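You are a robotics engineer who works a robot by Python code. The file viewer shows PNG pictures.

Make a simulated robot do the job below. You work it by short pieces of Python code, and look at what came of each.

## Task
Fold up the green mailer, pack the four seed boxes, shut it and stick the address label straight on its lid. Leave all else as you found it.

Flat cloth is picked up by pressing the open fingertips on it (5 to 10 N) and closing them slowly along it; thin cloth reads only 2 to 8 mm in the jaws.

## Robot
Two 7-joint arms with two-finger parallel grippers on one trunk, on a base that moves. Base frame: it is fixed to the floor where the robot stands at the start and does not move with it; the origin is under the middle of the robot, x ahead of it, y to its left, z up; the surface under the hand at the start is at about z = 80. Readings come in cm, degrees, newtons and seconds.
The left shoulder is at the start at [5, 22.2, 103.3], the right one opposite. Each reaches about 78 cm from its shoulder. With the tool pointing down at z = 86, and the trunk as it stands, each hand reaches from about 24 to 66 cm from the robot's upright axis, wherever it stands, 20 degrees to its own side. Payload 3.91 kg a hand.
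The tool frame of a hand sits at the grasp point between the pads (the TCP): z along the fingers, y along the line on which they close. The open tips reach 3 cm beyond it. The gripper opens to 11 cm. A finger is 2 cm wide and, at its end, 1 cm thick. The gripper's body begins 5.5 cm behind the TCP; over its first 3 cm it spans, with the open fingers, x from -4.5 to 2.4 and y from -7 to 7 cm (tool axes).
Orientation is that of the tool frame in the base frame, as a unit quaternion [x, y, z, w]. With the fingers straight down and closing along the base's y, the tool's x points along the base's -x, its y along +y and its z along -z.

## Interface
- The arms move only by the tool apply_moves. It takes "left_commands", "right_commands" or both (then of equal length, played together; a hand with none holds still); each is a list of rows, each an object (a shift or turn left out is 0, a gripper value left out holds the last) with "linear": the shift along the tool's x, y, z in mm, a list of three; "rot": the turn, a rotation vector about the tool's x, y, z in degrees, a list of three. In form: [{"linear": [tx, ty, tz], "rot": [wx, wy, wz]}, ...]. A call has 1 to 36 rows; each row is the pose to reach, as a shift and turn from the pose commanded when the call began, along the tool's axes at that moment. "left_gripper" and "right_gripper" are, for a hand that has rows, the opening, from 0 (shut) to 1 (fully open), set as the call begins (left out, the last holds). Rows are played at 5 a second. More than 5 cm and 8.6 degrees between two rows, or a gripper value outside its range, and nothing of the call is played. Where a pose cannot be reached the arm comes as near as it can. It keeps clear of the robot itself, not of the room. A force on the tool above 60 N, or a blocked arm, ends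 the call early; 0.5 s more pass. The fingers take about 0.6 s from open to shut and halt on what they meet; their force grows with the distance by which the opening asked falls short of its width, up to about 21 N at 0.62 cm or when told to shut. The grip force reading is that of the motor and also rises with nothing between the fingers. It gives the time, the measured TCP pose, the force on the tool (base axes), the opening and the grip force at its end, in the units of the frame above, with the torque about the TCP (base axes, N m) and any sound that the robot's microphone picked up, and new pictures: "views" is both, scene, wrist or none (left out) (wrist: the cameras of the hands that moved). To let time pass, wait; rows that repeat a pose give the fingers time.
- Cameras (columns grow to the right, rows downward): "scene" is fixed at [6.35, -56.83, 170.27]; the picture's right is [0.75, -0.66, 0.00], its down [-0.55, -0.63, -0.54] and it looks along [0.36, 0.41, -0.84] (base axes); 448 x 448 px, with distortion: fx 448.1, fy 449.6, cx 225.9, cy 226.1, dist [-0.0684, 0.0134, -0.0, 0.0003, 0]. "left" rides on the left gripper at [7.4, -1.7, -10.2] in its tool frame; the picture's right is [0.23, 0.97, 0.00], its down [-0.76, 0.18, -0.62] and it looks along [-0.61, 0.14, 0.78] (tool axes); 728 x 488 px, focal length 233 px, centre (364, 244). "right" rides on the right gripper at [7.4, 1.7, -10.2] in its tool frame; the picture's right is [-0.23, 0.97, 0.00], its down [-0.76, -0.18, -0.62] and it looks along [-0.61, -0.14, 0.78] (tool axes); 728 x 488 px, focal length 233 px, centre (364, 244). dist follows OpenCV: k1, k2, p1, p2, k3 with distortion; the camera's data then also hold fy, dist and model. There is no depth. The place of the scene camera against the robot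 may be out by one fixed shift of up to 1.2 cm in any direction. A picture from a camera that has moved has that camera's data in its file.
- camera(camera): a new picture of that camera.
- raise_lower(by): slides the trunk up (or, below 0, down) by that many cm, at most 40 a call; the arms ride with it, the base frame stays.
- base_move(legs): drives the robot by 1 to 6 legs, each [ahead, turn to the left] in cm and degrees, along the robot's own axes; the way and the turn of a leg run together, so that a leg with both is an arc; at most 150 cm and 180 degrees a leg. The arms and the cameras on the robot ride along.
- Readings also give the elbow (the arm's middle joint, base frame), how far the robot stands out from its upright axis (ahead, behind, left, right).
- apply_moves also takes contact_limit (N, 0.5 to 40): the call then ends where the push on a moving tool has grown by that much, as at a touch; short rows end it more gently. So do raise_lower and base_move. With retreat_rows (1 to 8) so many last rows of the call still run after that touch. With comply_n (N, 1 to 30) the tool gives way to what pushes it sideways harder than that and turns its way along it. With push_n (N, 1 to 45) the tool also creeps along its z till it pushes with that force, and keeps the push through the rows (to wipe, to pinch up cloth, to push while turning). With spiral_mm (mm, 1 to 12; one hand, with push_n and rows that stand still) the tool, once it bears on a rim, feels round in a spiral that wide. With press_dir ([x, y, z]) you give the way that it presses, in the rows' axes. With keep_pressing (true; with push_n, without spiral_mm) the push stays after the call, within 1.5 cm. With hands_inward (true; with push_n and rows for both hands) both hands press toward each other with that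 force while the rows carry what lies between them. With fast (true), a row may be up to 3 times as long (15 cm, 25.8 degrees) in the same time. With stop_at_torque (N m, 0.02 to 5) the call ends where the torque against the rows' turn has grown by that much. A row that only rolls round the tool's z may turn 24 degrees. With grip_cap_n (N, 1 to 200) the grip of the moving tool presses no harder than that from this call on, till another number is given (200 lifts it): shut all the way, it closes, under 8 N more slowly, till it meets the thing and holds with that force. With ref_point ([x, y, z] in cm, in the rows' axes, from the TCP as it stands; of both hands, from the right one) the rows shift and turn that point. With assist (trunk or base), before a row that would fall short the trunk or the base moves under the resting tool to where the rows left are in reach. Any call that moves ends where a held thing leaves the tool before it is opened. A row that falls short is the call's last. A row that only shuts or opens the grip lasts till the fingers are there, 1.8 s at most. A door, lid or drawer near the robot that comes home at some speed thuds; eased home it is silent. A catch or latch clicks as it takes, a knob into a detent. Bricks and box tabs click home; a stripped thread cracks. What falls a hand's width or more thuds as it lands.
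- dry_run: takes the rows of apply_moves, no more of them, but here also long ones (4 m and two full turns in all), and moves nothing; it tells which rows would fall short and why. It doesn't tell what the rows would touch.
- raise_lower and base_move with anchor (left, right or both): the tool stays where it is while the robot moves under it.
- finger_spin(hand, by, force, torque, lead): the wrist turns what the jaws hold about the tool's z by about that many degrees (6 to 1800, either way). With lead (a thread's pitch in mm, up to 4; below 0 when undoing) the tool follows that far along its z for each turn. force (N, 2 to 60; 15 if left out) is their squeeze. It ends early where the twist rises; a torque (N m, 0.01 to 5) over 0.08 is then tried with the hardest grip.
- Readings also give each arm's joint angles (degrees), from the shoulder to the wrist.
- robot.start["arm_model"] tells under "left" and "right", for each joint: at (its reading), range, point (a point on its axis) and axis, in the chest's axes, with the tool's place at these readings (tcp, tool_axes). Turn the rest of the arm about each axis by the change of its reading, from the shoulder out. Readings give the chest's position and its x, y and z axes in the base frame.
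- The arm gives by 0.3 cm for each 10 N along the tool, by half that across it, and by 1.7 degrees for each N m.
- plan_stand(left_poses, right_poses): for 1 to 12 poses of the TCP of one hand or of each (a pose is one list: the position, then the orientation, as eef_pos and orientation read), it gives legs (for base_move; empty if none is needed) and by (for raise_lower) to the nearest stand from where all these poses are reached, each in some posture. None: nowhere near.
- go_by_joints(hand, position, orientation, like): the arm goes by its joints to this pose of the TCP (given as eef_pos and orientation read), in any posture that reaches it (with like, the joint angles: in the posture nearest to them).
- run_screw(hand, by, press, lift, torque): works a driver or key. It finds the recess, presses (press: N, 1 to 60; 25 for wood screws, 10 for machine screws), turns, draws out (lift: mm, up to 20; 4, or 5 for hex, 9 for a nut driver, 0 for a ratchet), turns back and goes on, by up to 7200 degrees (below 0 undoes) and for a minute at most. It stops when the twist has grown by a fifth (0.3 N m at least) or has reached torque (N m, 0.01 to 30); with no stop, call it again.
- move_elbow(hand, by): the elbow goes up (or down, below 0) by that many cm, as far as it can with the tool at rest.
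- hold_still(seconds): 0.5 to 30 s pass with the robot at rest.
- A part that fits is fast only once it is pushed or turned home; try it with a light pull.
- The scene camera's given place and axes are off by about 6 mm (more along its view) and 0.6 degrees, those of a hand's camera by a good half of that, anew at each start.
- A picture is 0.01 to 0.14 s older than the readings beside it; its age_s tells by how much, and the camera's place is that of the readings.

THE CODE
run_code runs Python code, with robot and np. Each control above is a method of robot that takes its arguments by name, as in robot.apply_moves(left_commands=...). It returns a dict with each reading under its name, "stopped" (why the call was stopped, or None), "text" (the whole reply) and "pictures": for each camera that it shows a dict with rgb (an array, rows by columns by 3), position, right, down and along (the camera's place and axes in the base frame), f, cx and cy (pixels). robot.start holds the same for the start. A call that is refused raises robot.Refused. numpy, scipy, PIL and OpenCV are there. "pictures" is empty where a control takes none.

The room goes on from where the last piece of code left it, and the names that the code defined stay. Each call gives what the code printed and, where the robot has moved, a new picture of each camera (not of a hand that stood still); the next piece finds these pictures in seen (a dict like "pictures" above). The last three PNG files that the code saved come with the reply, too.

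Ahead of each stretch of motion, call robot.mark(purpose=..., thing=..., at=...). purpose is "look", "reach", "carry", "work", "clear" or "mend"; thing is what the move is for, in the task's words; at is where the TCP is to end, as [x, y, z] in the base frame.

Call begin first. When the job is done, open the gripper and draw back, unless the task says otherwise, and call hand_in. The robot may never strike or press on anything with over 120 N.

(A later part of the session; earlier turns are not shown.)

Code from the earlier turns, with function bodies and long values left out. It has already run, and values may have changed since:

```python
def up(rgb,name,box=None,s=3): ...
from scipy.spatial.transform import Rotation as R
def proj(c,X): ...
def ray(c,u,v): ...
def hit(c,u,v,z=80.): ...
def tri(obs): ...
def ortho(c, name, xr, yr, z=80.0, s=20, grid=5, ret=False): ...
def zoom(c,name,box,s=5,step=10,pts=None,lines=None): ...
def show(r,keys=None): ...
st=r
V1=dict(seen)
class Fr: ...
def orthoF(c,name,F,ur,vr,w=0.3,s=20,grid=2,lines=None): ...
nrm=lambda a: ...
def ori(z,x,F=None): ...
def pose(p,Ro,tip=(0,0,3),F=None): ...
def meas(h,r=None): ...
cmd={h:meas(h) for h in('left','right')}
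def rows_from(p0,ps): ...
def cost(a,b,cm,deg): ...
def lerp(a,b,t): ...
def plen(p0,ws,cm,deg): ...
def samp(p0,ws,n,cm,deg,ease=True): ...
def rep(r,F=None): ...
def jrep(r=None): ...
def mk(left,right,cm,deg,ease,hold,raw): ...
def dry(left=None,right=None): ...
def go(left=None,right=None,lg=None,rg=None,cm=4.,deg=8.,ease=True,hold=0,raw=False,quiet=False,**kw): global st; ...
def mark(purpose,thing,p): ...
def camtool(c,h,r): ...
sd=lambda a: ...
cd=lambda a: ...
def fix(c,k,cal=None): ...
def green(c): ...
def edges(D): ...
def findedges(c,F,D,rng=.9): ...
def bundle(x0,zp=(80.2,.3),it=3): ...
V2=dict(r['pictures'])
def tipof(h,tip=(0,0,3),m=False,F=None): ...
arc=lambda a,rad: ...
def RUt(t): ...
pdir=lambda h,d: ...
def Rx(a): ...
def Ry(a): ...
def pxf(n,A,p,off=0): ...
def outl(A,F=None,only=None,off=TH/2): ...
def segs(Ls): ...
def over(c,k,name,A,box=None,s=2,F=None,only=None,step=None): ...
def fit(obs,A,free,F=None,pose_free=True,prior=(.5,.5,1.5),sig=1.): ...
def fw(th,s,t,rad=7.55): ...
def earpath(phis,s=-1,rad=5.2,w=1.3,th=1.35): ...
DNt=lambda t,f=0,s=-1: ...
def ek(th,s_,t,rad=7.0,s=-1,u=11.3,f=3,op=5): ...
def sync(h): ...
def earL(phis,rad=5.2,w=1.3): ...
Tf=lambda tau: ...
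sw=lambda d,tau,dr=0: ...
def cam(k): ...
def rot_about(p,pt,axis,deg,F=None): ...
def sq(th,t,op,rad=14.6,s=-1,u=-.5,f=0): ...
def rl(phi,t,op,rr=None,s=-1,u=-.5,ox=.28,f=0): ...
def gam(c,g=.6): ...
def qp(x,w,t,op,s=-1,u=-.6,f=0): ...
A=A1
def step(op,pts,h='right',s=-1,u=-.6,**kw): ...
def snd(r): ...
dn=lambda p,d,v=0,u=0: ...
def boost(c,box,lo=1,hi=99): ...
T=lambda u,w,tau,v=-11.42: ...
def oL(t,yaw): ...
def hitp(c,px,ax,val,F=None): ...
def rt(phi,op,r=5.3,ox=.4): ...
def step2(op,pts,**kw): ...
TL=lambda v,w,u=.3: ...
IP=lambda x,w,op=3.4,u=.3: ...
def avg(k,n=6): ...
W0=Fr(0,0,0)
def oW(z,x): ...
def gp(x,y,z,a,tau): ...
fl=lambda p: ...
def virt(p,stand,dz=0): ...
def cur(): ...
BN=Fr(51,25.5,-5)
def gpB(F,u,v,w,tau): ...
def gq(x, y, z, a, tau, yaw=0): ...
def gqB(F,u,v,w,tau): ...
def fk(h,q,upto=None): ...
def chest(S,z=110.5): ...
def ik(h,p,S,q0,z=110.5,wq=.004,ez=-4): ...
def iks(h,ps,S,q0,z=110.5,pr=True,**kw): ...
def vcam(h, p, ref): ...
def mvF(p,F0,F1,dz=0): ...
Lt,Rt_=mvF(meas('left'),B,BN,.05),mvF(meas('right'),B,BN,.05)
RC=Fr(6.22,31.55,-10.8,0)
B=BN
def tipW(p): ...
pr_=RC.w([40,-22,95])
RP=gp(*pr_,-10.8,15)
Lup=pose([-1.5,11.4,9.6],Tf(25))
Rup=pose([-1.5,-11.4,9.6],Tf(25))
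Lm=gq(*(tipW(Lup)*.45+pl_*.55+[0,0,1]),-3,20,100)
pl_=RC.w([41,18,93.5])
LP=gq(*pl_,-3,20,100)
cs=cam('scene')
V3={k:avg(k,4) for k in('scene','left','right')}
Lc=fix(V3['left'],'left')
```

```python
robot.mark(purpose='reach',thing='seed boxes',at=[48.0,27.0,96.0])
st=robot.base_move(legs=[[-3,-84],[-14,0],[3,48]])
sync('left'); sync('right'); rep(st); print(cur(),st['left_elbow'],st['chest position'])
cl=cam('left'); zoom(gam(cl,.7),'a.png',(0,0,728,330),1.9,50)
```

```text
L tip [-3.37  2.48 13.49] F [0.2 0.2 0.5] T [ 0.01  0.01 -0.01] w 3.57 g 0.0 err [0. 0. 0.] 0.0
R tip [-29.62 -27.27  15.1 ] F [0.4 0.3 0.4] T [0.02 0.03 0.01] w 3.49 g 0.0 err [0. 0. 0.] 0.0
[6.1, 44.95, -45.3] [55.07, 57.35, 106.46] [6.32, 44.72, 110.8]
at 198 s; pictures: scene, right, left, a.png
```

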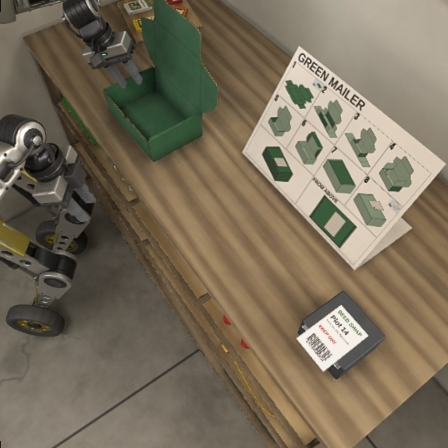

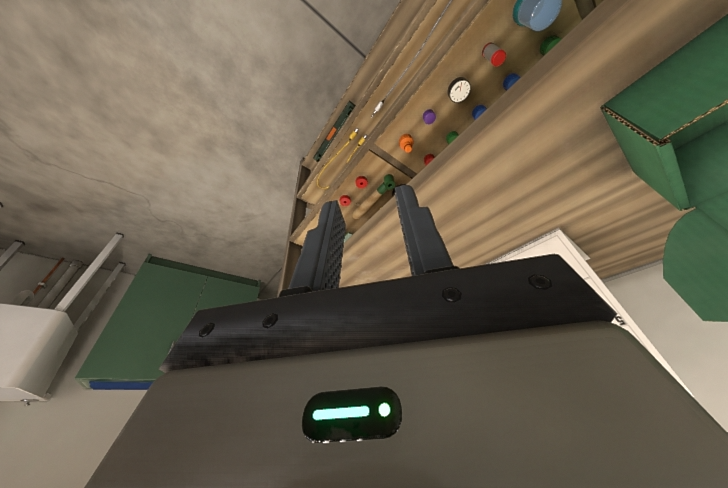

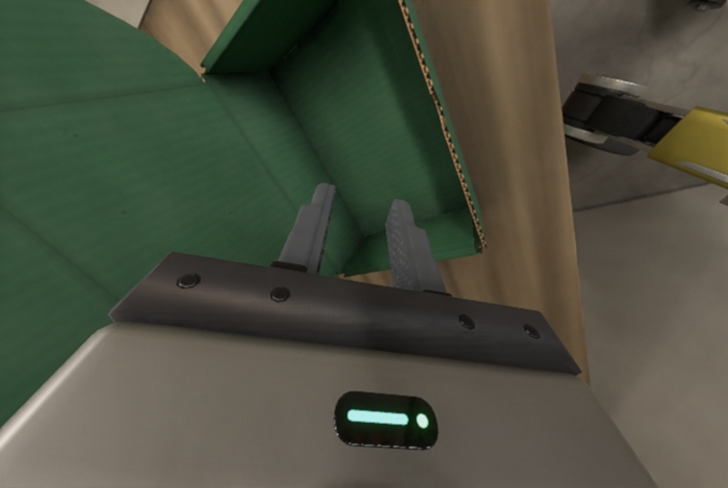

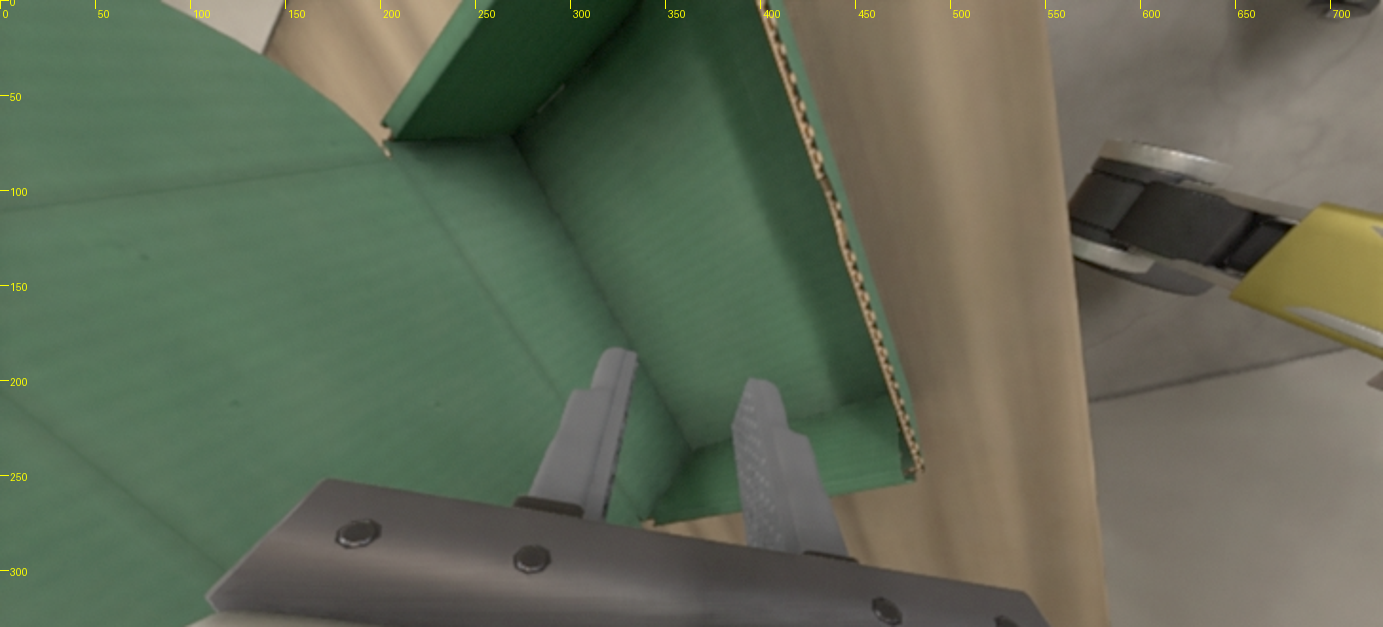

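```python
Lc=fix(cl,'left'); cs=avg('scene',4); Sc=fix(cs,'scene')
obs=[(Lc,(485,247),'F',(-15.25,11.55),0),(Lc,(481,252),'oL',(-7.7,19.45),-.15),(Lc,(342,277),'oL',(7.7,19.45),-.15),(Lc,(201,65),'oR',(7.7,-19.45),-.15),(Lc,(270,72),'base',(7.45,-11.0)),(Lc,(364,236),'base',(7.45,11.0)),
(Lc,(402,5),'F',[(-15.25,-11),(-15.25,-2)],0),(Lc,(0,110),'lid',[(16,-10.7),(30,-10.7)]),(Lc,(260,151),'lid',[(15.3,-10.7),(15.3,10.7)]),
(fix(V3['right'],'right'),(524,83),'F',(-15.25,-11.55),0),(fix(V3['right'],'right'),(478,53),'oR',(-7.7,-11.8),-.15),(fix(V3['right'],'right'),(497,224),'oR',(7.7,-19.45),-.15),
(fix(V3['left'],'left'),(488,130),'F',(-15.25,11.55),0),(Sc,(218,87),'dR',(27.1,-17.4),0),(Sc,(141,17),'dL',(27.1,17.4),0)]
B2,A3=fit(obs,A,['F','K','lid'],prior=(1,1,3)); B=B2; A.update(A3)
TAU=26
seeds={'yellow':(74.3,63.4,-24),'white':(77.9,73.6,-15),'red':(88.3,70.1,-24),'orange':(84.5,60,-20)}
def sp(n,z,back=0):
    x,y,a=seeds[n]; return gq(x+(.3-back)*cd(a),y+(.3-back)*sd(a),z,a,TAU)
wp=gq(52,49,94,-24,24,50); H=sp('yellow',88,1)
iks('left',[wp,H,sp('yellow',81)],cur(),st['left_joint angles']); dry(left=[wp,H])
mark('reach','yellow seed box',H)
r=go(left=[wp,H],lg=8,cm=4,deg=8,hold=1)
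cl=cam('left'); zoom(cl,'a.png',(150,0,600,300),2.8,50); orthoF(fix(cl,'left'),'b.png',W0,(64,96),(50,84),w=2.3,s=28)
```

```text
fit [50.74 25.63 80.  ] -3.57 d [-0.27  0.11  0.  ] {'F': np.float64(85.8), 'K': np.float64(87.3), 'lid': np.float64(-3.4)} res [-0.7 -0.2 -1.2 -0.4  3.3 -1.8  2.  -0.5  0.1  0.2  0.7 -0.5 -0.2 -0.4
  0.  -1.1 -0.6 -0.1  3.8 -1.4 -1.3 -0.4  3.2 -0.5  0.1 -0.5  0.3]
  q [ 83 101 -72 142 -95  87  13] err 1.6 6.0 elbow [ 44.  80. 112.] wrist [ 47.  52. 115.] d 22.9
  q [ 85 109 -91  99 -95  58  14] err 0.0 0.0 elbow [ 41.  83. 111.] wrist [ 65.  68. 108.] d 40.9
  q [  82  104 -103   94  -97   44   16] err 0.0 0.0 elbow [ 43.  81. 111.] wrist [ 66.  67. 101.] d 42.7
DRY left hand would fall short: row 1, 2 (row 1: joint 4 at its end (1 is at the shoulder); short by 9.6 cm and 29.0 degrees; another posture of the arm reaches the last pose; with assist the robot looks for a place from which the rows are in reach)
L tip [-1.55 13.44 13.7 ] F [-0.3  0.7  0.1] T [0. 0. 0.] w 7.97 g 0.1 err [-21.87 -25.89   5.76] 78.9
R tip [-30.02 -26.66  15.09] F [-0.6 -0.2  0.6] T [-0.02  0.02  0.03] w 3.49 g 0.1 err [ 0.01 -0.03 -0.01] 0.0
  >> left hand out of reach, approached as far as the arm can: row 5 (row 5: joint 4 at its end (1 is at the shoulder); short by 1.0 cm and 3.0 degrees) | left joints allow a turn about the tool's z of: [180.0, -170.0]
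at 200 s; pictures: scene, left, a.png, b.png
```

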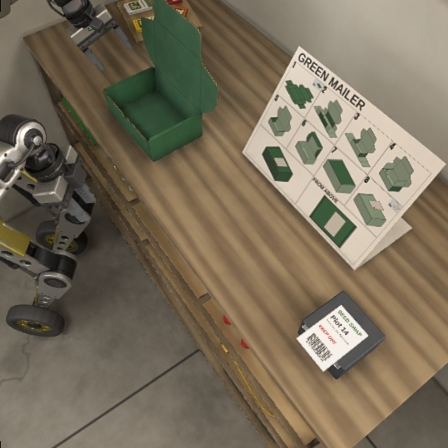

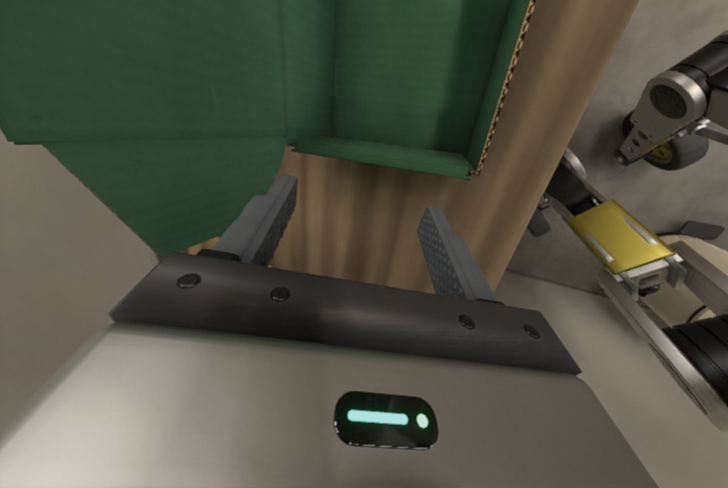

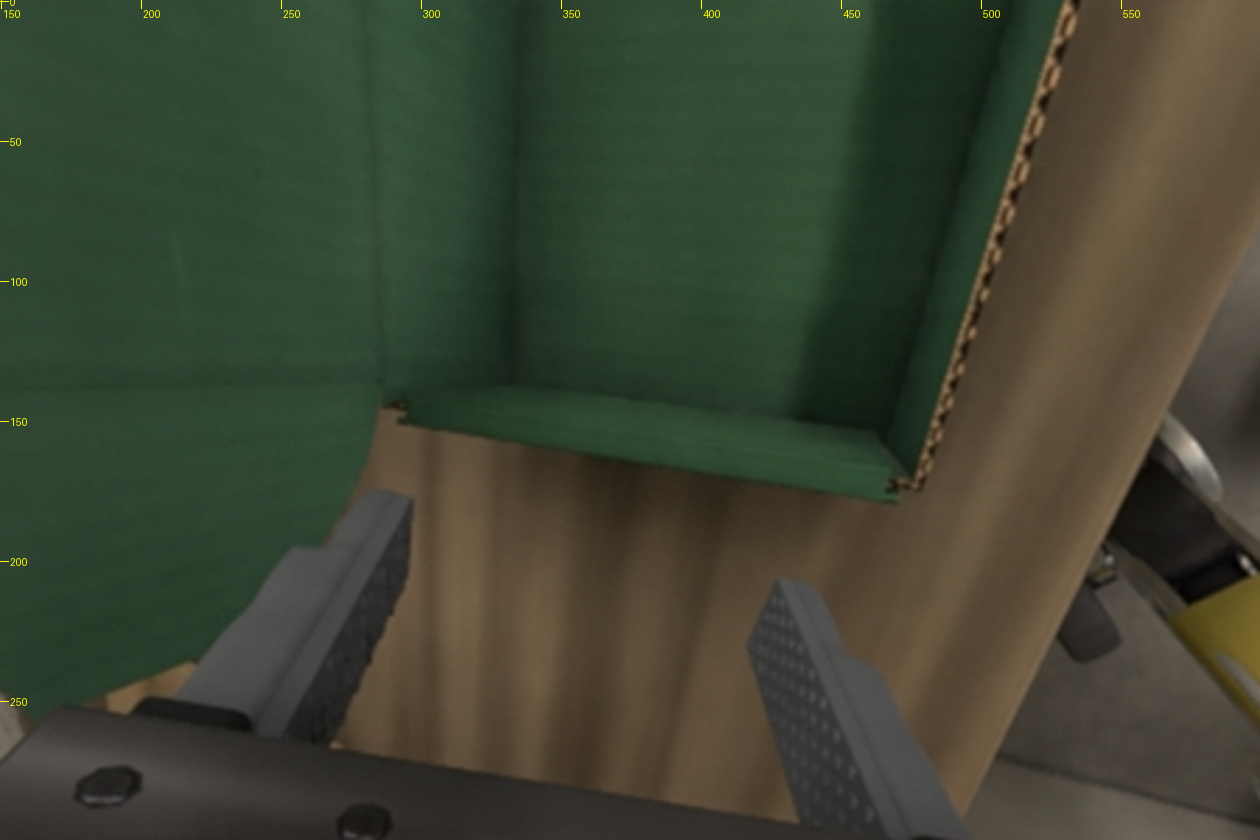

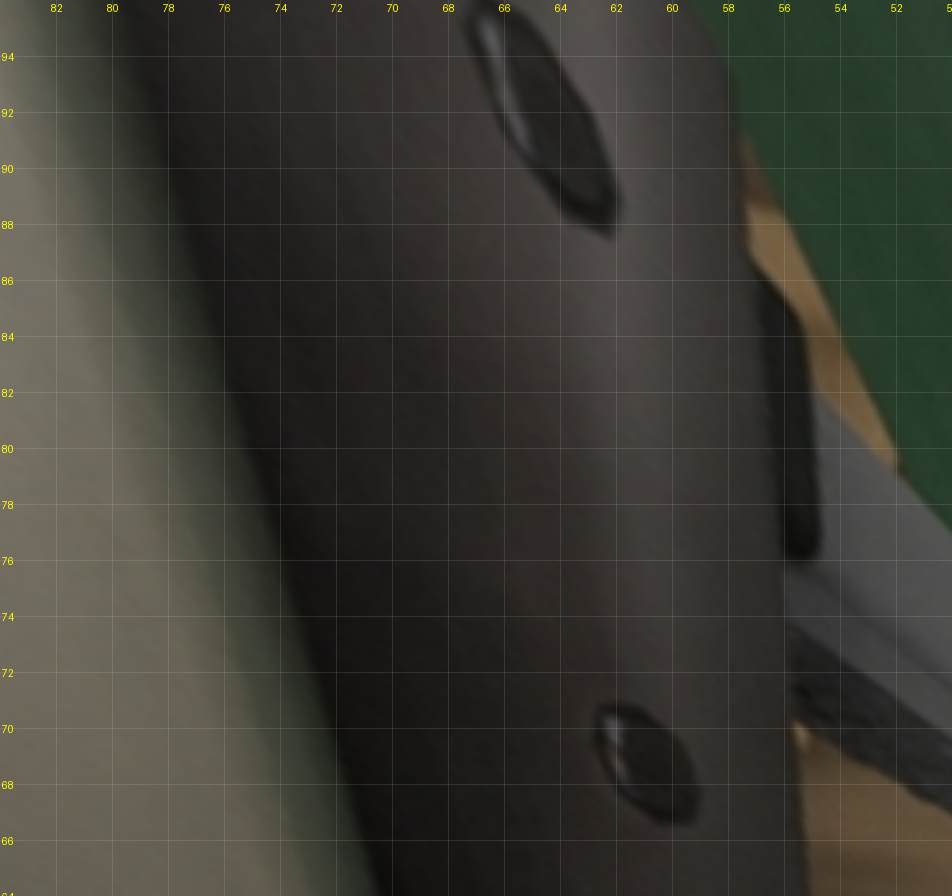

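```python
sync('left'); print(st['left_joint angles'],st['left_elbow'])
def dryok(left=None,right=None):
    kw={h+'_commands':rows_from(cmd[h],w) for h,w in(('left',left),('right',right)) if w is not None}
    t=robot.dry_run(**kw)['text']; ok='every row is in reach' in t
    if not ok: print('DRY',t)
    return ok
TAUS={'yellow':18,'white':18,'red':27,'orange':22}
def sp(n,z,back=0):
    x,y,a=seeds[n]; return gq(x+(.3-back)*cd(a),y+(.3-back)*sd(a),z,a,TAUS[n])
W2=gq(54,47,91.5,-4,0); W3=gq(63,56,90.5,-15,7); W1=gq(52,37,91.5,-4,12)
W2a=gq(54,47.5,92,-4,2,55); H=sp('yellow',87.5,.8)
iks('left',[W2a,W3,H,sp('yellow',81),sp('white',81),sp('red',81),sp('red',88),W3,W2,W1,gqB(B,1,-3.7,11,27),gqB(B,1,-3.7,1,27)],cur(),st['left_joint angles'])
print(dryok(left=[W2a,W3,H,sp('yellow',81),sp('white',81),sp('red',81),sp('red',88),W3,W2,W1,gqB(B,1,-3.7,11,27),gqB(B,1,-3.7,1,27)]))
```

```text
[69.0, 74.9, -58.6, 144.0, -107.2, 97.1, 6.2] [52.13, 70.58, 108.28]
  q [ 67  88 -59 127 -88  97  25] err 0.0 0.0 elbow [ 49.  76. 110.] wrist [ 53.  48. 114.] d 29.6
  q [ 68 102 -68 115 -91  84  44] err 0.0 0.0 elbow [ 44.  80. 113.] wrist [ 60.  57. 112.] d 35.0
  q [ 70 103 -79  93 -89  64  12] err 0.0 0.0 elbow [ 43.  81. 113.] wrist [ 68.  66. 108.] d 43.3
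  q [ 67  99 -87  89 -90  52  12] err 0.0 0.0 elbow [ 45.  80. 112.] wrist [ 68.  66. 102.] d 44.7
  q [ 69  99 -92  69 -78  52  -2] err 0.0 0.0 elbow [ 45.  80. 111.] wrist [ 72.  75. 102.] d 50.4
  q [ 66  76 -84  31 -63  52 -32] err 0.0 0.0 elbow [ 51.  71. 107.] wrist [ 79.  74. 101.] d 57.5
  q [ 77  81 -81  38 -77  62 -26] err 0.0 0.0 elbow [ 51.  73. 109.] wrist [ 79.  74. 108.] d 56.7
  q [ 79 101 -77 114 -92  86  44] err 0.0 0.0 elbow [ 44.  80. 112.] wrist [ 60.  57. 112.] d 35.1
  q [ 81  87 -75 125 -86  96  80] err 0.0 0.0 elbow [ 49.  75. 110.] wrist [ 54.  47. 113.] d 30.4
  q [  82   65  -76  127 -100  100  102] err 0.0 0.0 elbow [ 54.  65. 109.] wrist [ 47.  37. 113.] d 29.7
  q [  85   32  -84  107 -118  106  111] err 0.0 0.0 elbow [ 54.  48. 108.] wrist [ 42.  22. 111.] d 38.1
  q [  77   32  -92  104 -128   95  115] err 0.0 0.0 elbow [ 53.  49. 104.] wrist [ 42.  22. 101.] d 39.4
True
at 200 s; pictures: scene
```

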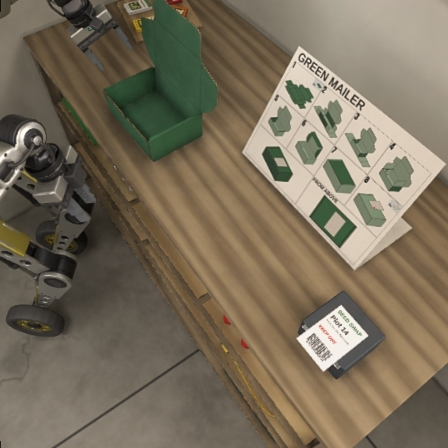

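```python
mark('reach','yellow seed box',H)
r=go(left=[W2a,W3,H],cm=4,deg=8,hold=1); print(st['left_elbow'],st['left_joint angles'])
cl=avg('left',3); zoom(cl,'a.png',(150,0,600,300),2.8,50); orthoF(fix(cl,'left'),'b.png',W0,(64,96),(50,84),w=2.3,s=28)
```

```text
L tip [21.12 39.27  7.64] F [ 0.3 -0.1 -0.9] T [ 0.   -0.02 -0.05] w 7.97 g 0.1 err [ 0.43 -0.06  0.14] 0.3
R tip [-30.02 -26.64  15.1 ] F [-0.3  0.3  0.7] T [-0.01 -0.02 -0.04] w 3.49 g 0.0 err [ 0.01 -0.01  0.  ] 0.0
  >> left joints allow a turn about the tool's z of: [180.0, -160.0]
[43.48, 80.62, 113.7] [60.8, 103.5, -72.4, 92.1, -87.4, 61.3, 11.4]
at 204 s; pictures: scene, left, a.png, b.png
```

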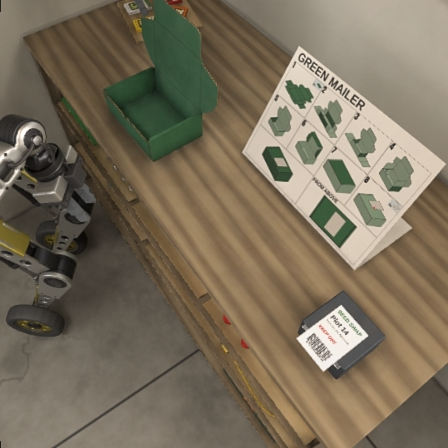

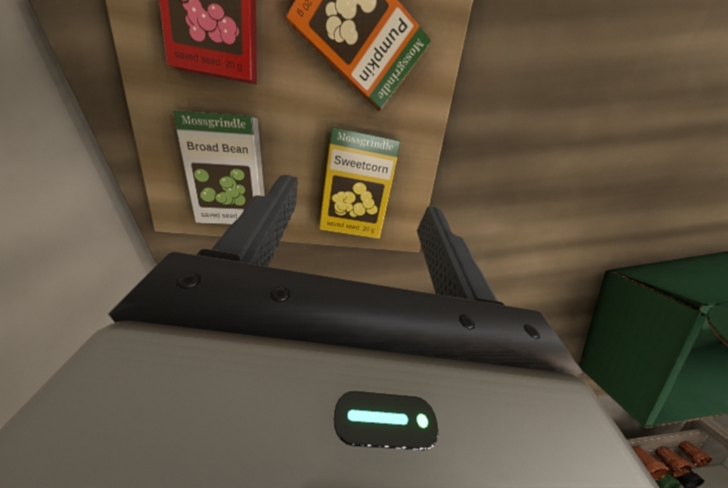

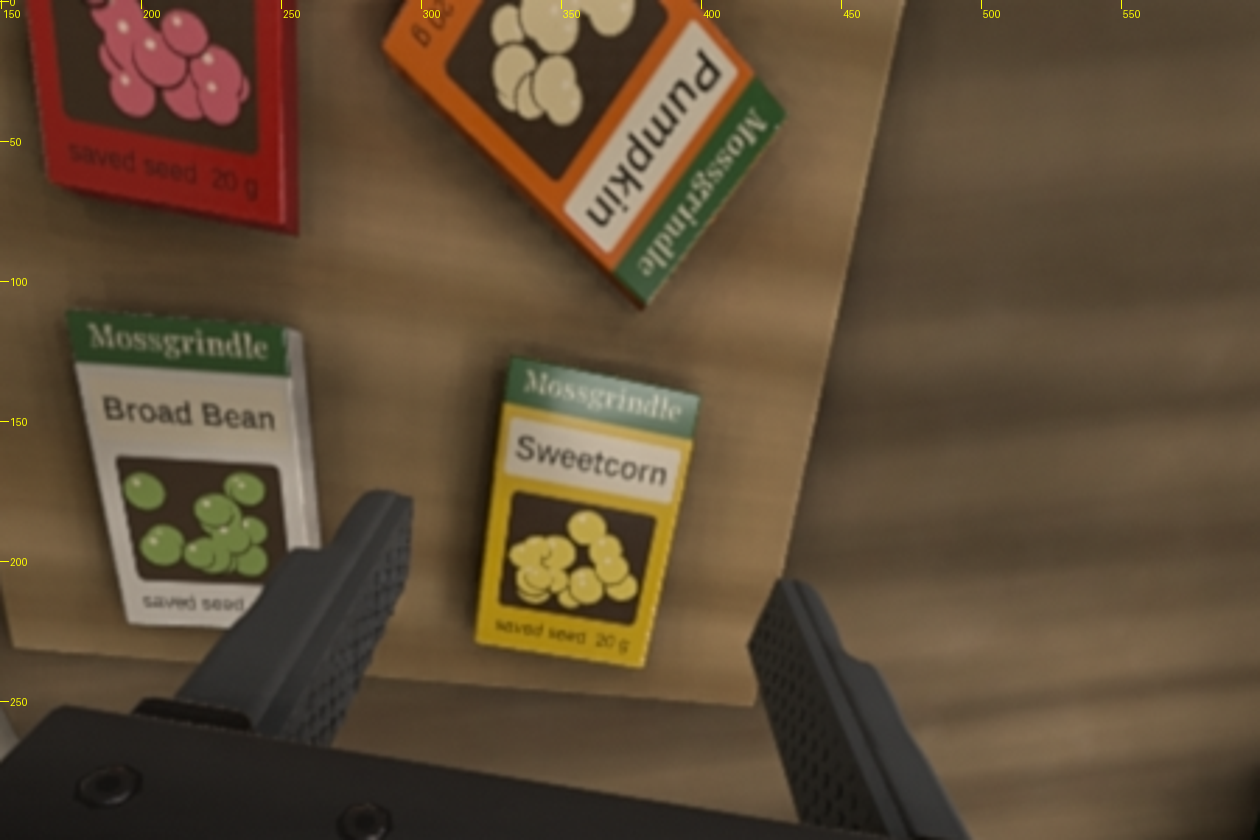

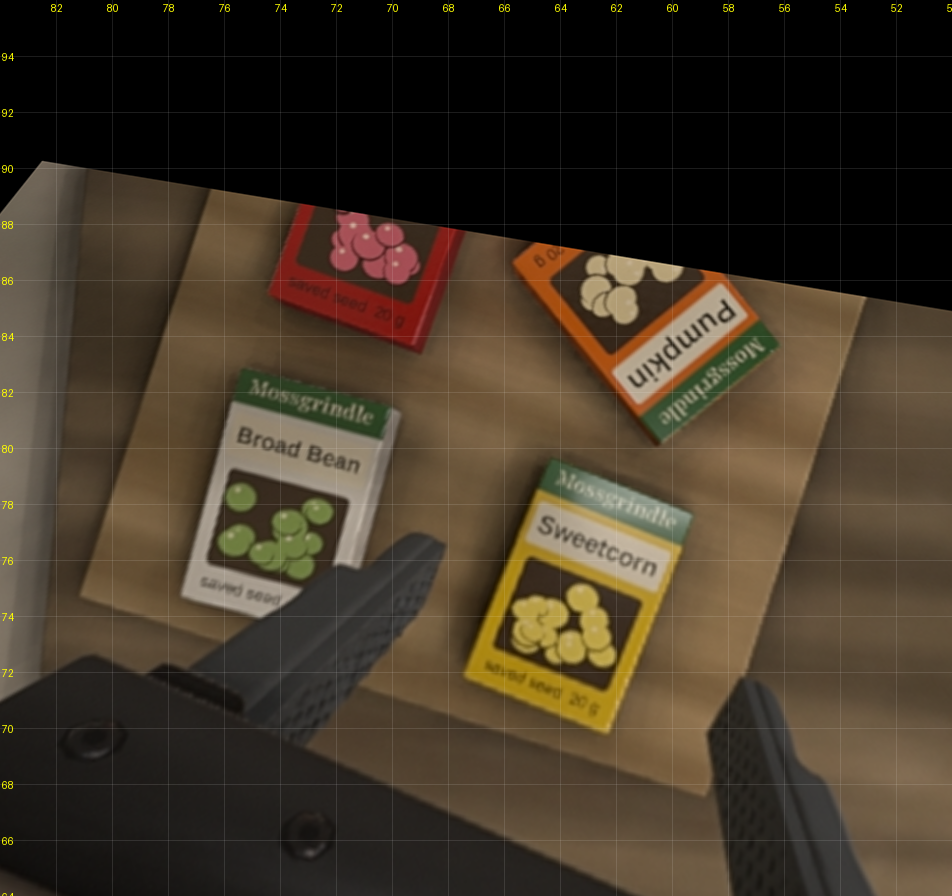

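```python
Lc=fix(cl,'left'); c1=fix(V1['left'],'left'); c2=fix(V2['left'],'left')
print('board corner',tri([(Lc,419,252),(c1,511,188),(c2,631,301)]))
print('yellow near-left top',tri([(Lc,319,229),(c1,546.5,214),(c2,683,347)]))
def rect(c,px,z=82.35):
    P=np.array([hit(c,u,v,z)[:2] for u,v in px]); print(P.round(2).tolist(),np.linalg.norm(np.diff(P,axis=0),axis=1).round(2)); return P
Y=rect(Lc,[(319,229),(379,238),(399,141),(332,128)]); Wt=rect(Lc,[(194.5,222.5),(173.5,111),(251,117)]); Rd=rect(Lc,[(249,80),(167,65),(159.5,0)]); Og=rect(Lc,[(286,15),(380,107),(430,41)])
ang=lambda d:np.degrees(np.arctan2(d[1],d[0]))
a=ang(Y[2]+Y[3]-Y[0]-Y[1]); seeds['yellow']=(*Y.mean(0),a)
a=ang(Wt[1]-Wt[0]); seeds['white']=(*((Wt[0]+Wt[2])/2),a)
a=ang(Rd[1]-Rd[0])-90; seeds['red']=(*((Rd[0]+Rd[1])/2+4.15*np.array([cd(a),sd(a)])),a)
a=ang(Og[0]-Og[1]); seeds['orange']=(*((Og[0]+Og[2])/2),a)
print({k:np.round(v,2).tolist() for k,v in seeds.items()})
zoom(V2['left'],'a.png',(560,280,728,420),7,10)
```

```text
board corner (array([66.67993439, 58.51000777, 80.652742  ]), [array([-1.2,  0.6]), array([-1.1, -0.3]), array([1.2, 1.4])])
yellow near-left top (array([71.61427604, 67.65569089, 81.84601956]), [array([-0.5,  1.3]), array([-0.7,  0.6]), array([-0. , -0.6])])
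[[71.87, 67.48], [69.83, 62.33], [77.65, 59.32], [79.57, 64.35]] [5.54 8.38 5.38]
[[74.72, 77.61], [82.81, 75.33], [81.42, 70.08]] [8.41 5.43]
[[83.66, 69.37], [85.46, 74.43], [88.7, 73.24]] [5.37 3.45]
[[86.68, 65.69], [80.28, 60.43], [83.65, 56.23]] [8.28 5.38]
{'yellow': [74.73, 63.37, -21.57], 'white': [78.07, 73.85, -15.75], 'red': [88.47, 70.52, -19.52], 'orange': [85.17, 60.96, 39.4]}
at 204 s; pictures: a.png
```

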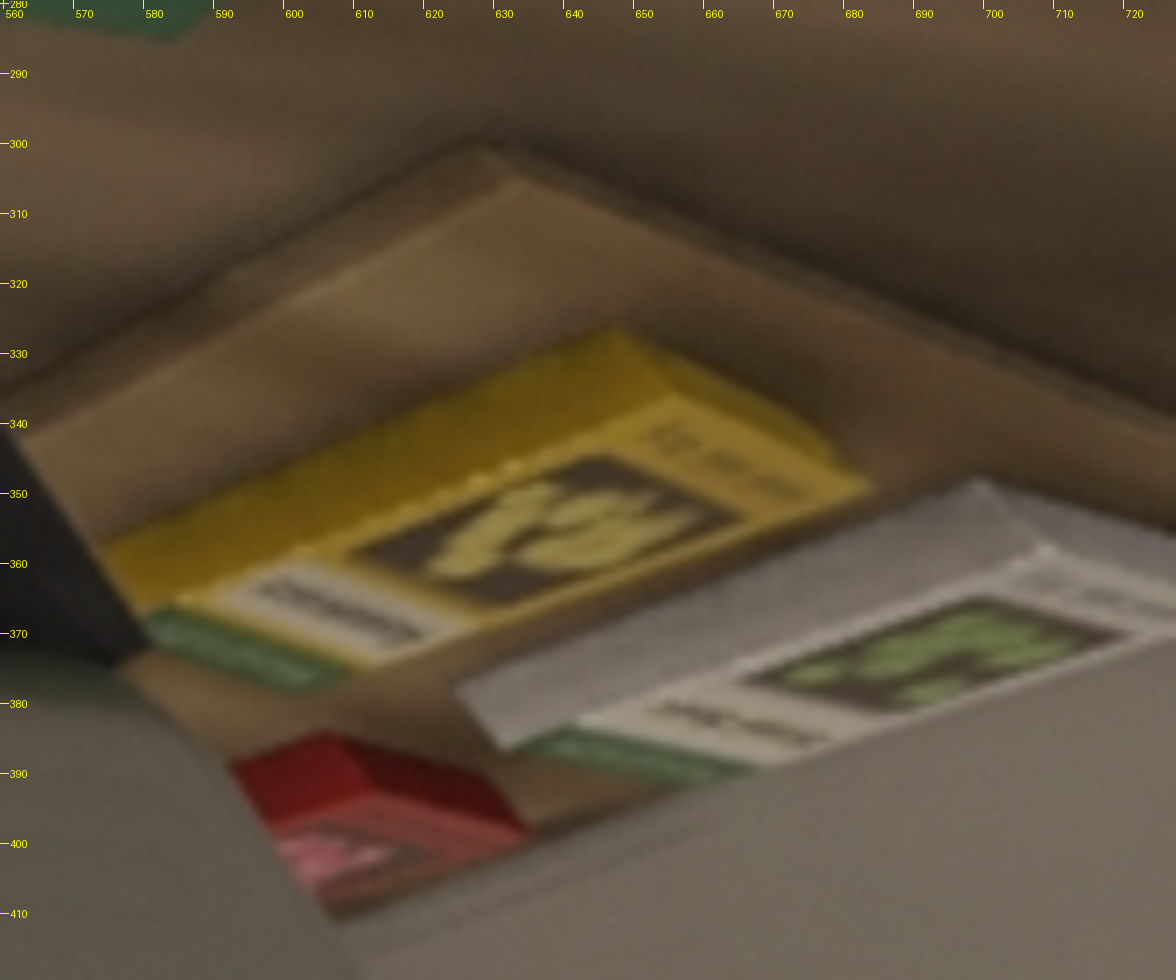

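```python
def hgt(c,pb,pt,zb):
    P=hit(c,*pb,zb); o=np.asarray(c['position']); d=ray(c,*pt); t=np.linalg.norm(P[:2]-o[:2])/np.linalg.norm(d[:2]); return P.round(2),round(o[2]+t*d[2],2)
print(hgt(c2,(627,299),(634,305),80.)); 
for zb in(80.6,80.8): print(hgt(c2,(646,326),(656,336),zb),hgt(c2,(699,348),(709,358),zb))
```

```text
(array([66.97, 58.86, 80.  ]), np.float64(80.71))
(array([70.22, 63.34, 80.6 ]), np.float64(81.71)) (array([73.78, 73.54, 80.6 ]), np.float64(81.73))
(array([69.95, 62.87, 80.8 ]), np.float64(81.89)) (array([73.45, 72.92, 80.8 ]), np.float64(81.91))
at 204 s; pictures: none, as the robot has not moved
```

```python
def seedfit(c,z=81.95):
    Y=rect(c,[(319,229),(379,238),(399,141),(332,128)],z); Wt=rect(c,[(194.5,222.5),(173.5,111),(251,117)],z); Rd=rect(c,[(249,80),(167,65),(159.5,0)],z); Og=rect(c,[(286,15),(380,107),(430,41)],z)
    seeds['yellow']=(*Y.mean(0),ang(Y[2]+Y[3]-Y[0]-Y[1])); seeds['white']=(*((Wt[0]+Wt[2])/2),ang(Wt[1]-Wt[0]))
    a=ang(Rd[1]-Rd[0])-90; seeds['red']=(*((Rd[0]+Rd[1])/2+4.25*np.array([cd(a),sd(a)])),a); seeds['orange']=(*((Og[0]+Og[2])/2),ang(Og[0]-Og[1]))
seedfit(Lc); print({k:np.round(v,2).tolist() for k,v in seeds.items()})
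sync('left')
ZG=lambda n:80.92+sd(TAUS[n])
G=sp('yellow',ZG('yellow'))
mark('reach','yellow seed box',G)
r=go(left=[sp('yellow',83.5),G],lg=7.4,cm=1.8,hold=1)
if abs(r['left_wrist_force'][2])<6: r=go(left=[cmd['left']],lg=4.9,raw=True,hold=1)
cl=cam('left'); zoom(cl,'a.png',(150,0,600,300),2.8,50)
```

```text
[[71.76, 67.56], [69.67, 62.3], [77.65, 59.24], [79.61, 64.37]] [5.65 8.54 5.49]
[[74.66, 77.89], [82.92, 75.56], [81.5, 70.21]] [8.58 5.53]
[[83.78, 69.48], [85.61, 74.65], [88.92, 73.42]] [5.48 3.52]
[[86.86, 65.73], [80.33, 60.37], [83.77, 56.08]] [8.45 5.49]
{'yellow': [74.67, 63.37, -21.57], 'white': [78.08, 74.05, -15.75], 'red': [88.7, 70.64, -19.52], 'orange': [85.31, 60.91, 39.4]}
L tip [21.59 39.15  1.32] F [-0.2 -0.   0.7] T [0.02 0.01 0.  ] w 7.38 g 0.1 err [-0.21  0.09  0.1 ] 0.3
R tip [-30.01 -26.64  15.11] F [ 0.4 -0.8 -0.1] T [ 0.   -0.01  0.  ] w 3.49 g 0.1 err [0.02 0.   0.01] 0.2
  >> left joints allow a turn about the tool's z of: [180.0, -150.0]
L tip [21.61 39.14  1.32] F [-1.9  0.2  3.2] T [-0.09  0.07 -0.04] w 5.44 g 20.0 err [-0.2   0.07  0.09] 0.3
R tip [-30.03 -26.64  15.1 ] F [ 0.8  0.1 -0.6] T [ 0.04 -0.01  0.02] w 3.49 g 0.1 err [0. 0. 0.] 0.2
  >> left_mean force: [-0.6, 0.17, 2.23] | right_mean force: [0.36, 0.03, -0.1] | left joints allow a turn about the tool's z of: [180.0, -150.0]
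at 206 s; pictures: scene, left, a.png
```

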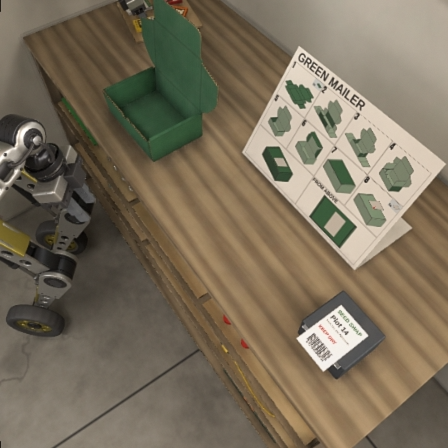

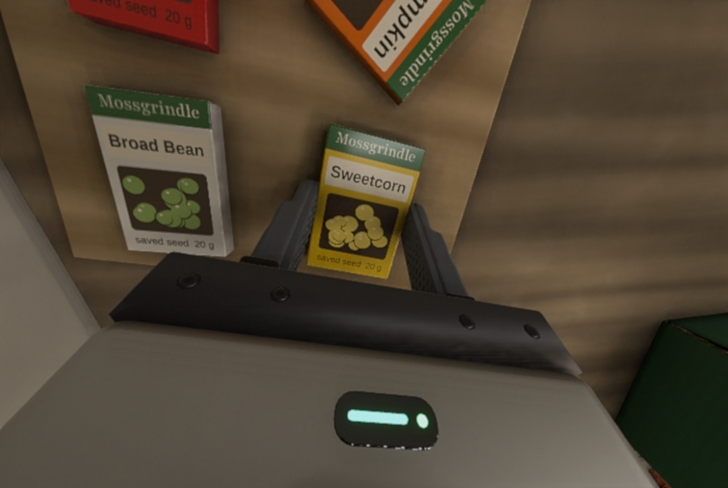

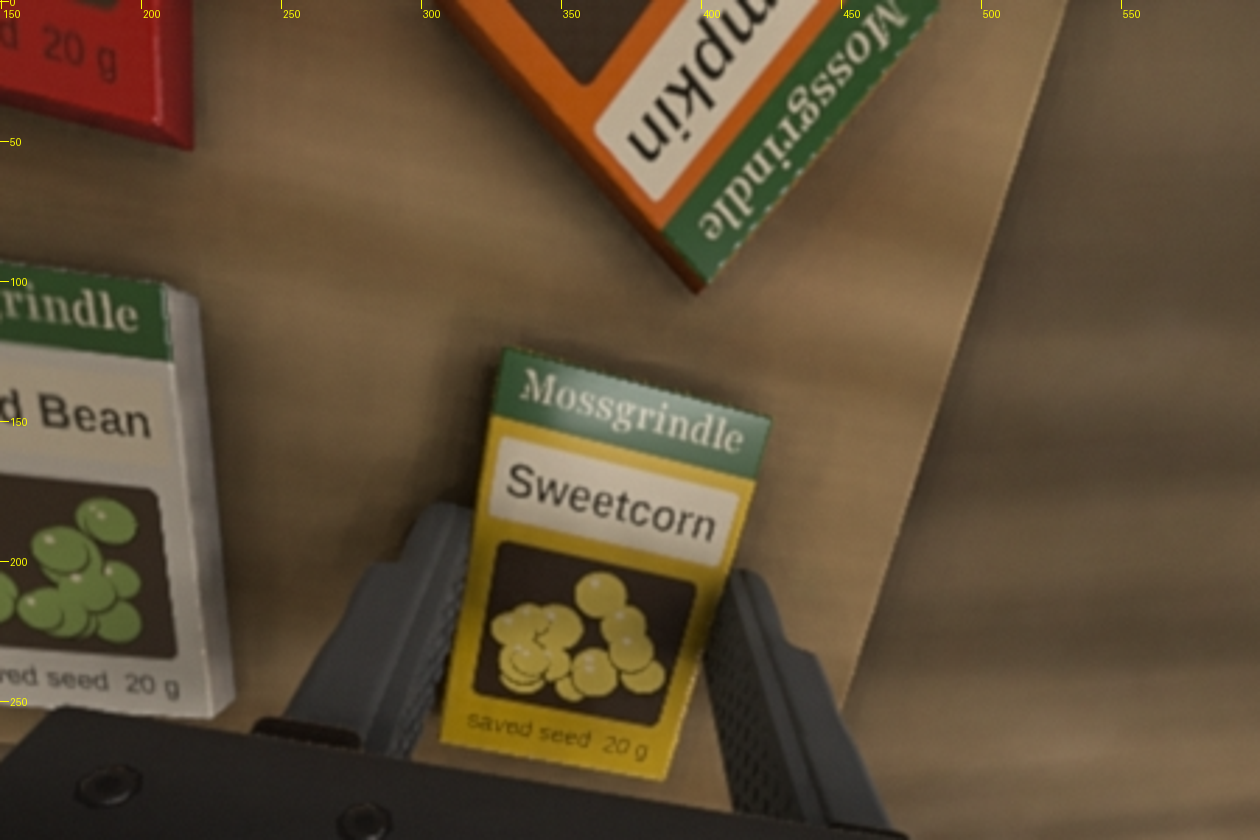

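```python
def carry(n,v,w,u=1.0):
    tau=TAUS[n]; x,y,a=seeds[n]
    path=[sp(n,85.5,.8)]
    if n in('red','orange'): path+=[gq(76,62,89,(a-15)/2 if n=='red' else 15,tau*.7)]
    path+=[W3,W2,W1,gqB(B,u-.5,v,10,tau),gqB(B,u,v,w+2,tau),gqB(B,u,v,w,tau)]
    mark('carry',n+' seed box',path[-1])
    if not dryok(left=path): return None
    return go(left=path,cm=4,deg=8,hold=1)
sync('left')
r=carry('yellow',-3.6,.85); print(st['left_elbow'])
cl=cam('left'); zoom(gam(cl,.7),'a.png',(100,0,650,330),2.4,50)
```

```text
L tip [ 0.89 -3.3   0.86] F [ 0.7  0.1 -0.8] T [-0.02 -0.01  0.02] w 5.44 g 20.2 err [-0.1   0.3   0.02] 0.3
R tip [-30.   -26.63  15.1 ] F [ 0.2 -0.3  0.7] T [-0.    0.01  0.  ] w 3.49 g 0.1 err [0.03 0.   0.  ] 0.0
  >> left joints allow a turn about the tool's z of: [290.0, -80.0]
[53.96, 50.2, 103.72]
at 210 s; pictures: scene, left, a.png
```

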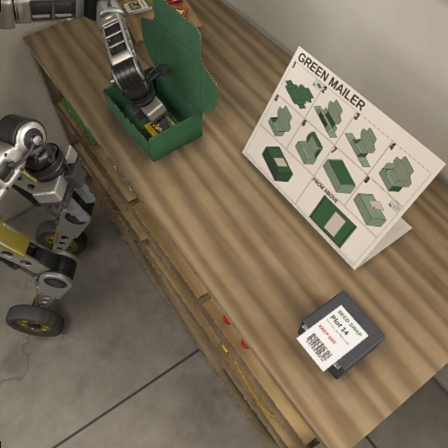

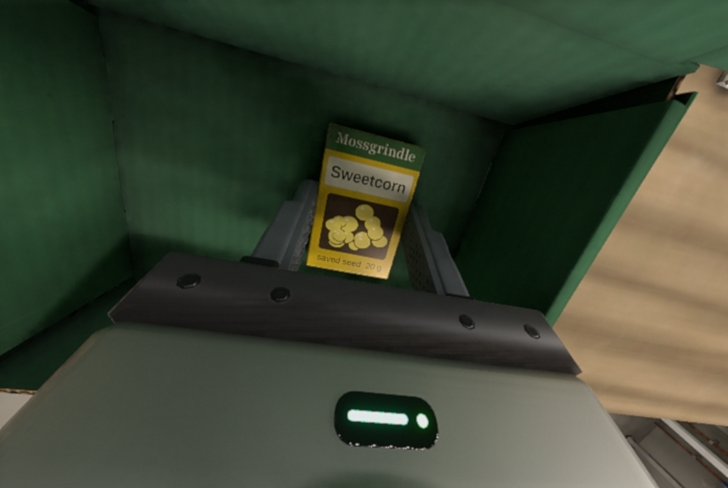

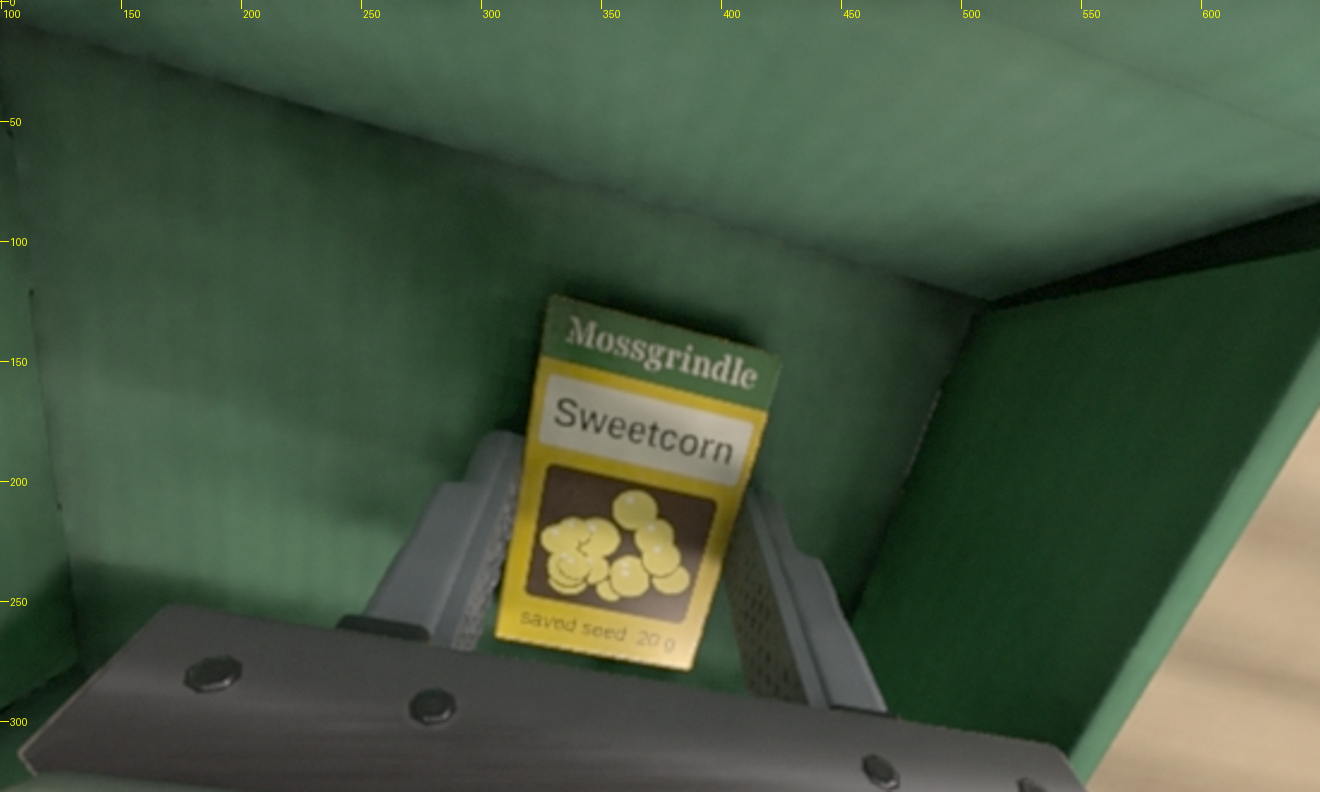

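```python
def fetch(n,v,tau_prev,u=1.0):
    x,y,a=seeds[n]; tau=TAUS[n]
    path=[gqB(B,u-.5,v,9.5,tau_prev),W1,W2,W3]
    if n in('red','orange'): path+=[gq(76,62,88.5,(a-15)/2 if n=='red' else 15,tau*.7)]
    path+=[sp(n,85.5,.8),sp(n,82.8),sp(n,ZG(n))]
    if not dryok(left=path): return None
    mark('clear','seed box',path[0]); go(left=[cmd['left']],lg=7.3,raw=True,quiet=True)
    mark('reach',n+' seed box',path[-1])
    r=go(left=path,cm=4,deg=8,hold=1)
    if not r['stopped'] and 'out of reach' not in r['text'] and abs(r['left_wrist_force'][2])<5: r=go(left=[cmd['left']],lg=4.9,raw=True,hold=1)
    return r
r=fetch('white',-3.6,18); print(st['left_elbow'])
cl=cam('left'); zoom(cl,'a.png',(150,0,600,300),2.8,50)
```

```text
L tip [24.64 50.29  1.22] F [-0.4 -0.2  0.6] T [-0.03  0.04 -0.02] w 7.36 g 0.0 err [ 0.08  0.32 -0.  ] 0.3
R tip [-30.01 -26.64  15.11] F [-0.7 -0.1  0.1] T [-0.02 -0.    0.02] w 3.49 g 0.0 err [0.02 0.   0.01] 0.2
  >> left joints allow a turn about the tool's z of: [160.0, -170.0]
L tip [24.65 50.16  1.38] F [-0.1  0.1  0.3] T [-0.04  0.01  0.01] w 5.43 g 19.5 err [0.09 0.2  0.15] 0.1
R tip [-30.01 -26.62  15.1 ] F [-0.1 -0.2  0. ] T [-0.02  0.02 -0.01] w 3.49 g 0.1 err [0.02 0.01 0.  ] 0.0
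  >> left_mean force: [-0.06, 0.38, 0.18] | right_mean force: [0.01, 0.26, -0.09] | left joints allow a turn about the tool's z of: [160.0, -170.0]
[45.05, 79.86, 111.36]
at 216 s; pictures: scene, left, a.png
```

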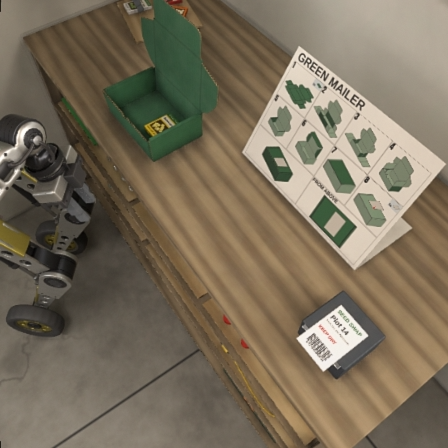

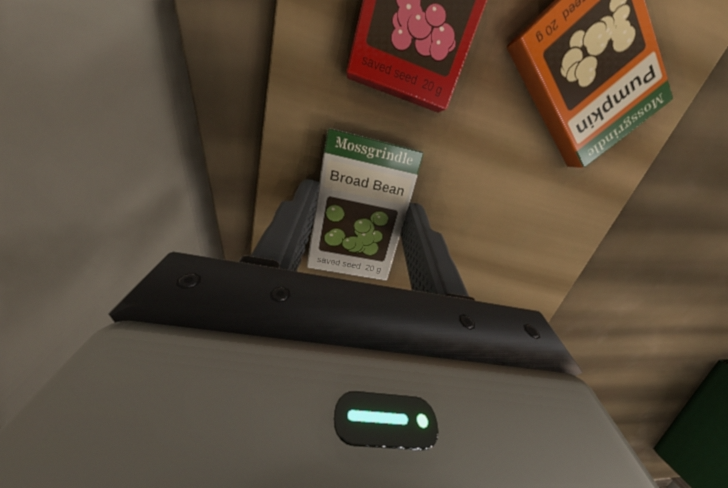

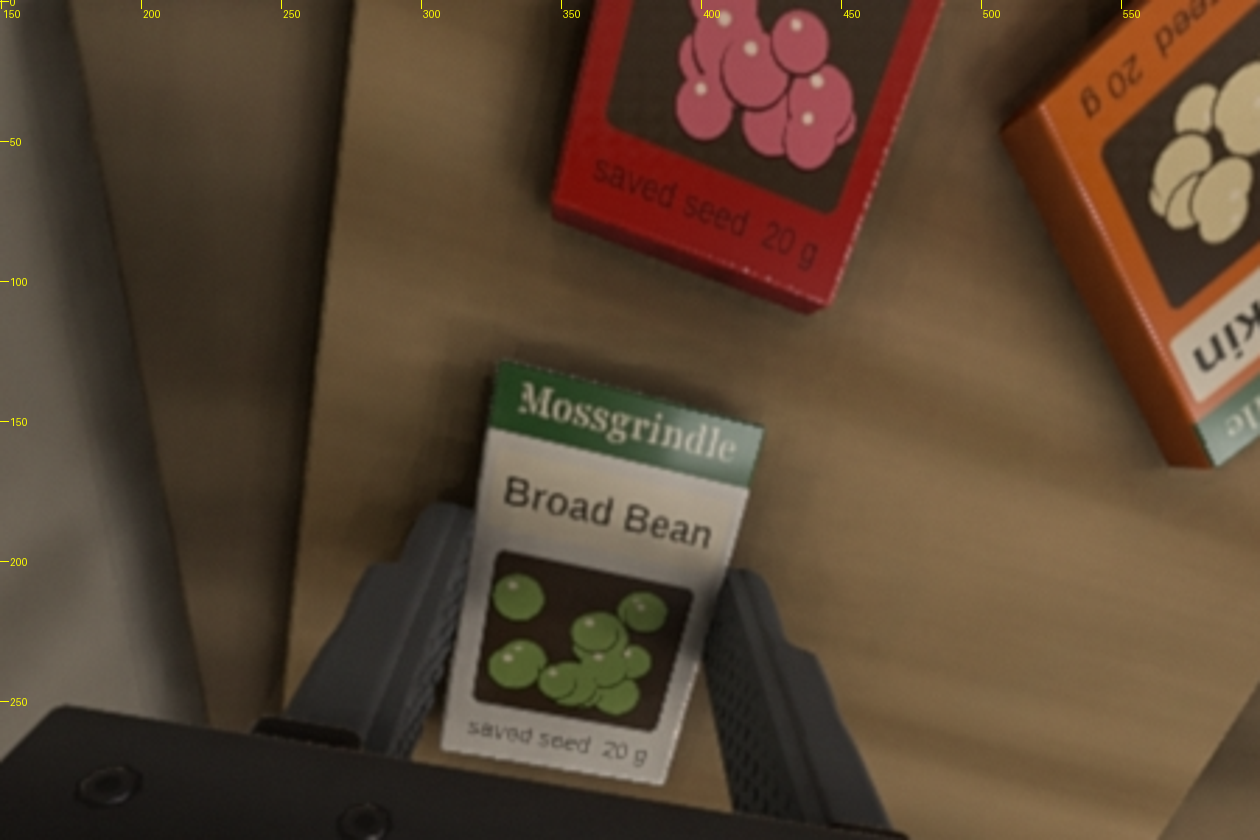

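```python
Lc=fix(cl,'left'); Rd=rect(Lc,[(446,108),(347.5,72),(362.5,0)],81.95); Og=rect(Lc,[(522,38),(583,166),(672,98)],81.95)
a=ang(Rd[1]-Rd[0])-90; print('red',(Rd[0]+Rd[1])/2+4.25*np.array([cd(a),sd(a)]),a,ang(Rd[2]-Rd[1]),'orange',(Og[0]+Og[2])/2,ang(Og[0]-Og[1]))
sync('left')
r=carry('white',3.7,.85)
cl=cam('left'); zoom(gam(cl,.7),'a.png',(100,0,650,330),2.4,50)
```

```text
[[83.86, 69.21], [85.69, 74.53], [88.5, 73.61]] [5.62 2.95]
[[86.86, 65.46], [80.31, 60.14], [83.84, 55.77]] [8.44 5.61]
red [88.79543331 70.48702844] -18.998236607988943 -18.228403871392718 orange [85.35099111 60.61403574] 39.075371799083754
L tip [0.94 3.53 0.87] F [0.2 0.6 3.6] T [-0.06  0.01 -0.04] w 5.43 g 19.8 err [-0.06 -0.17  0.02] 0.1
R tip [-30.03 -26.62  15.14] F [-0.5  0.7  0.1] T [ 0.01 -0.04 -0.04] w 3.49 g 0.0 err [-0.    0.02  0.04] 0.2
  >> left joints allow a turn about the tool's z of: [290.0, -80.0]
at 220 s; pictures: scene, left, a.png
```

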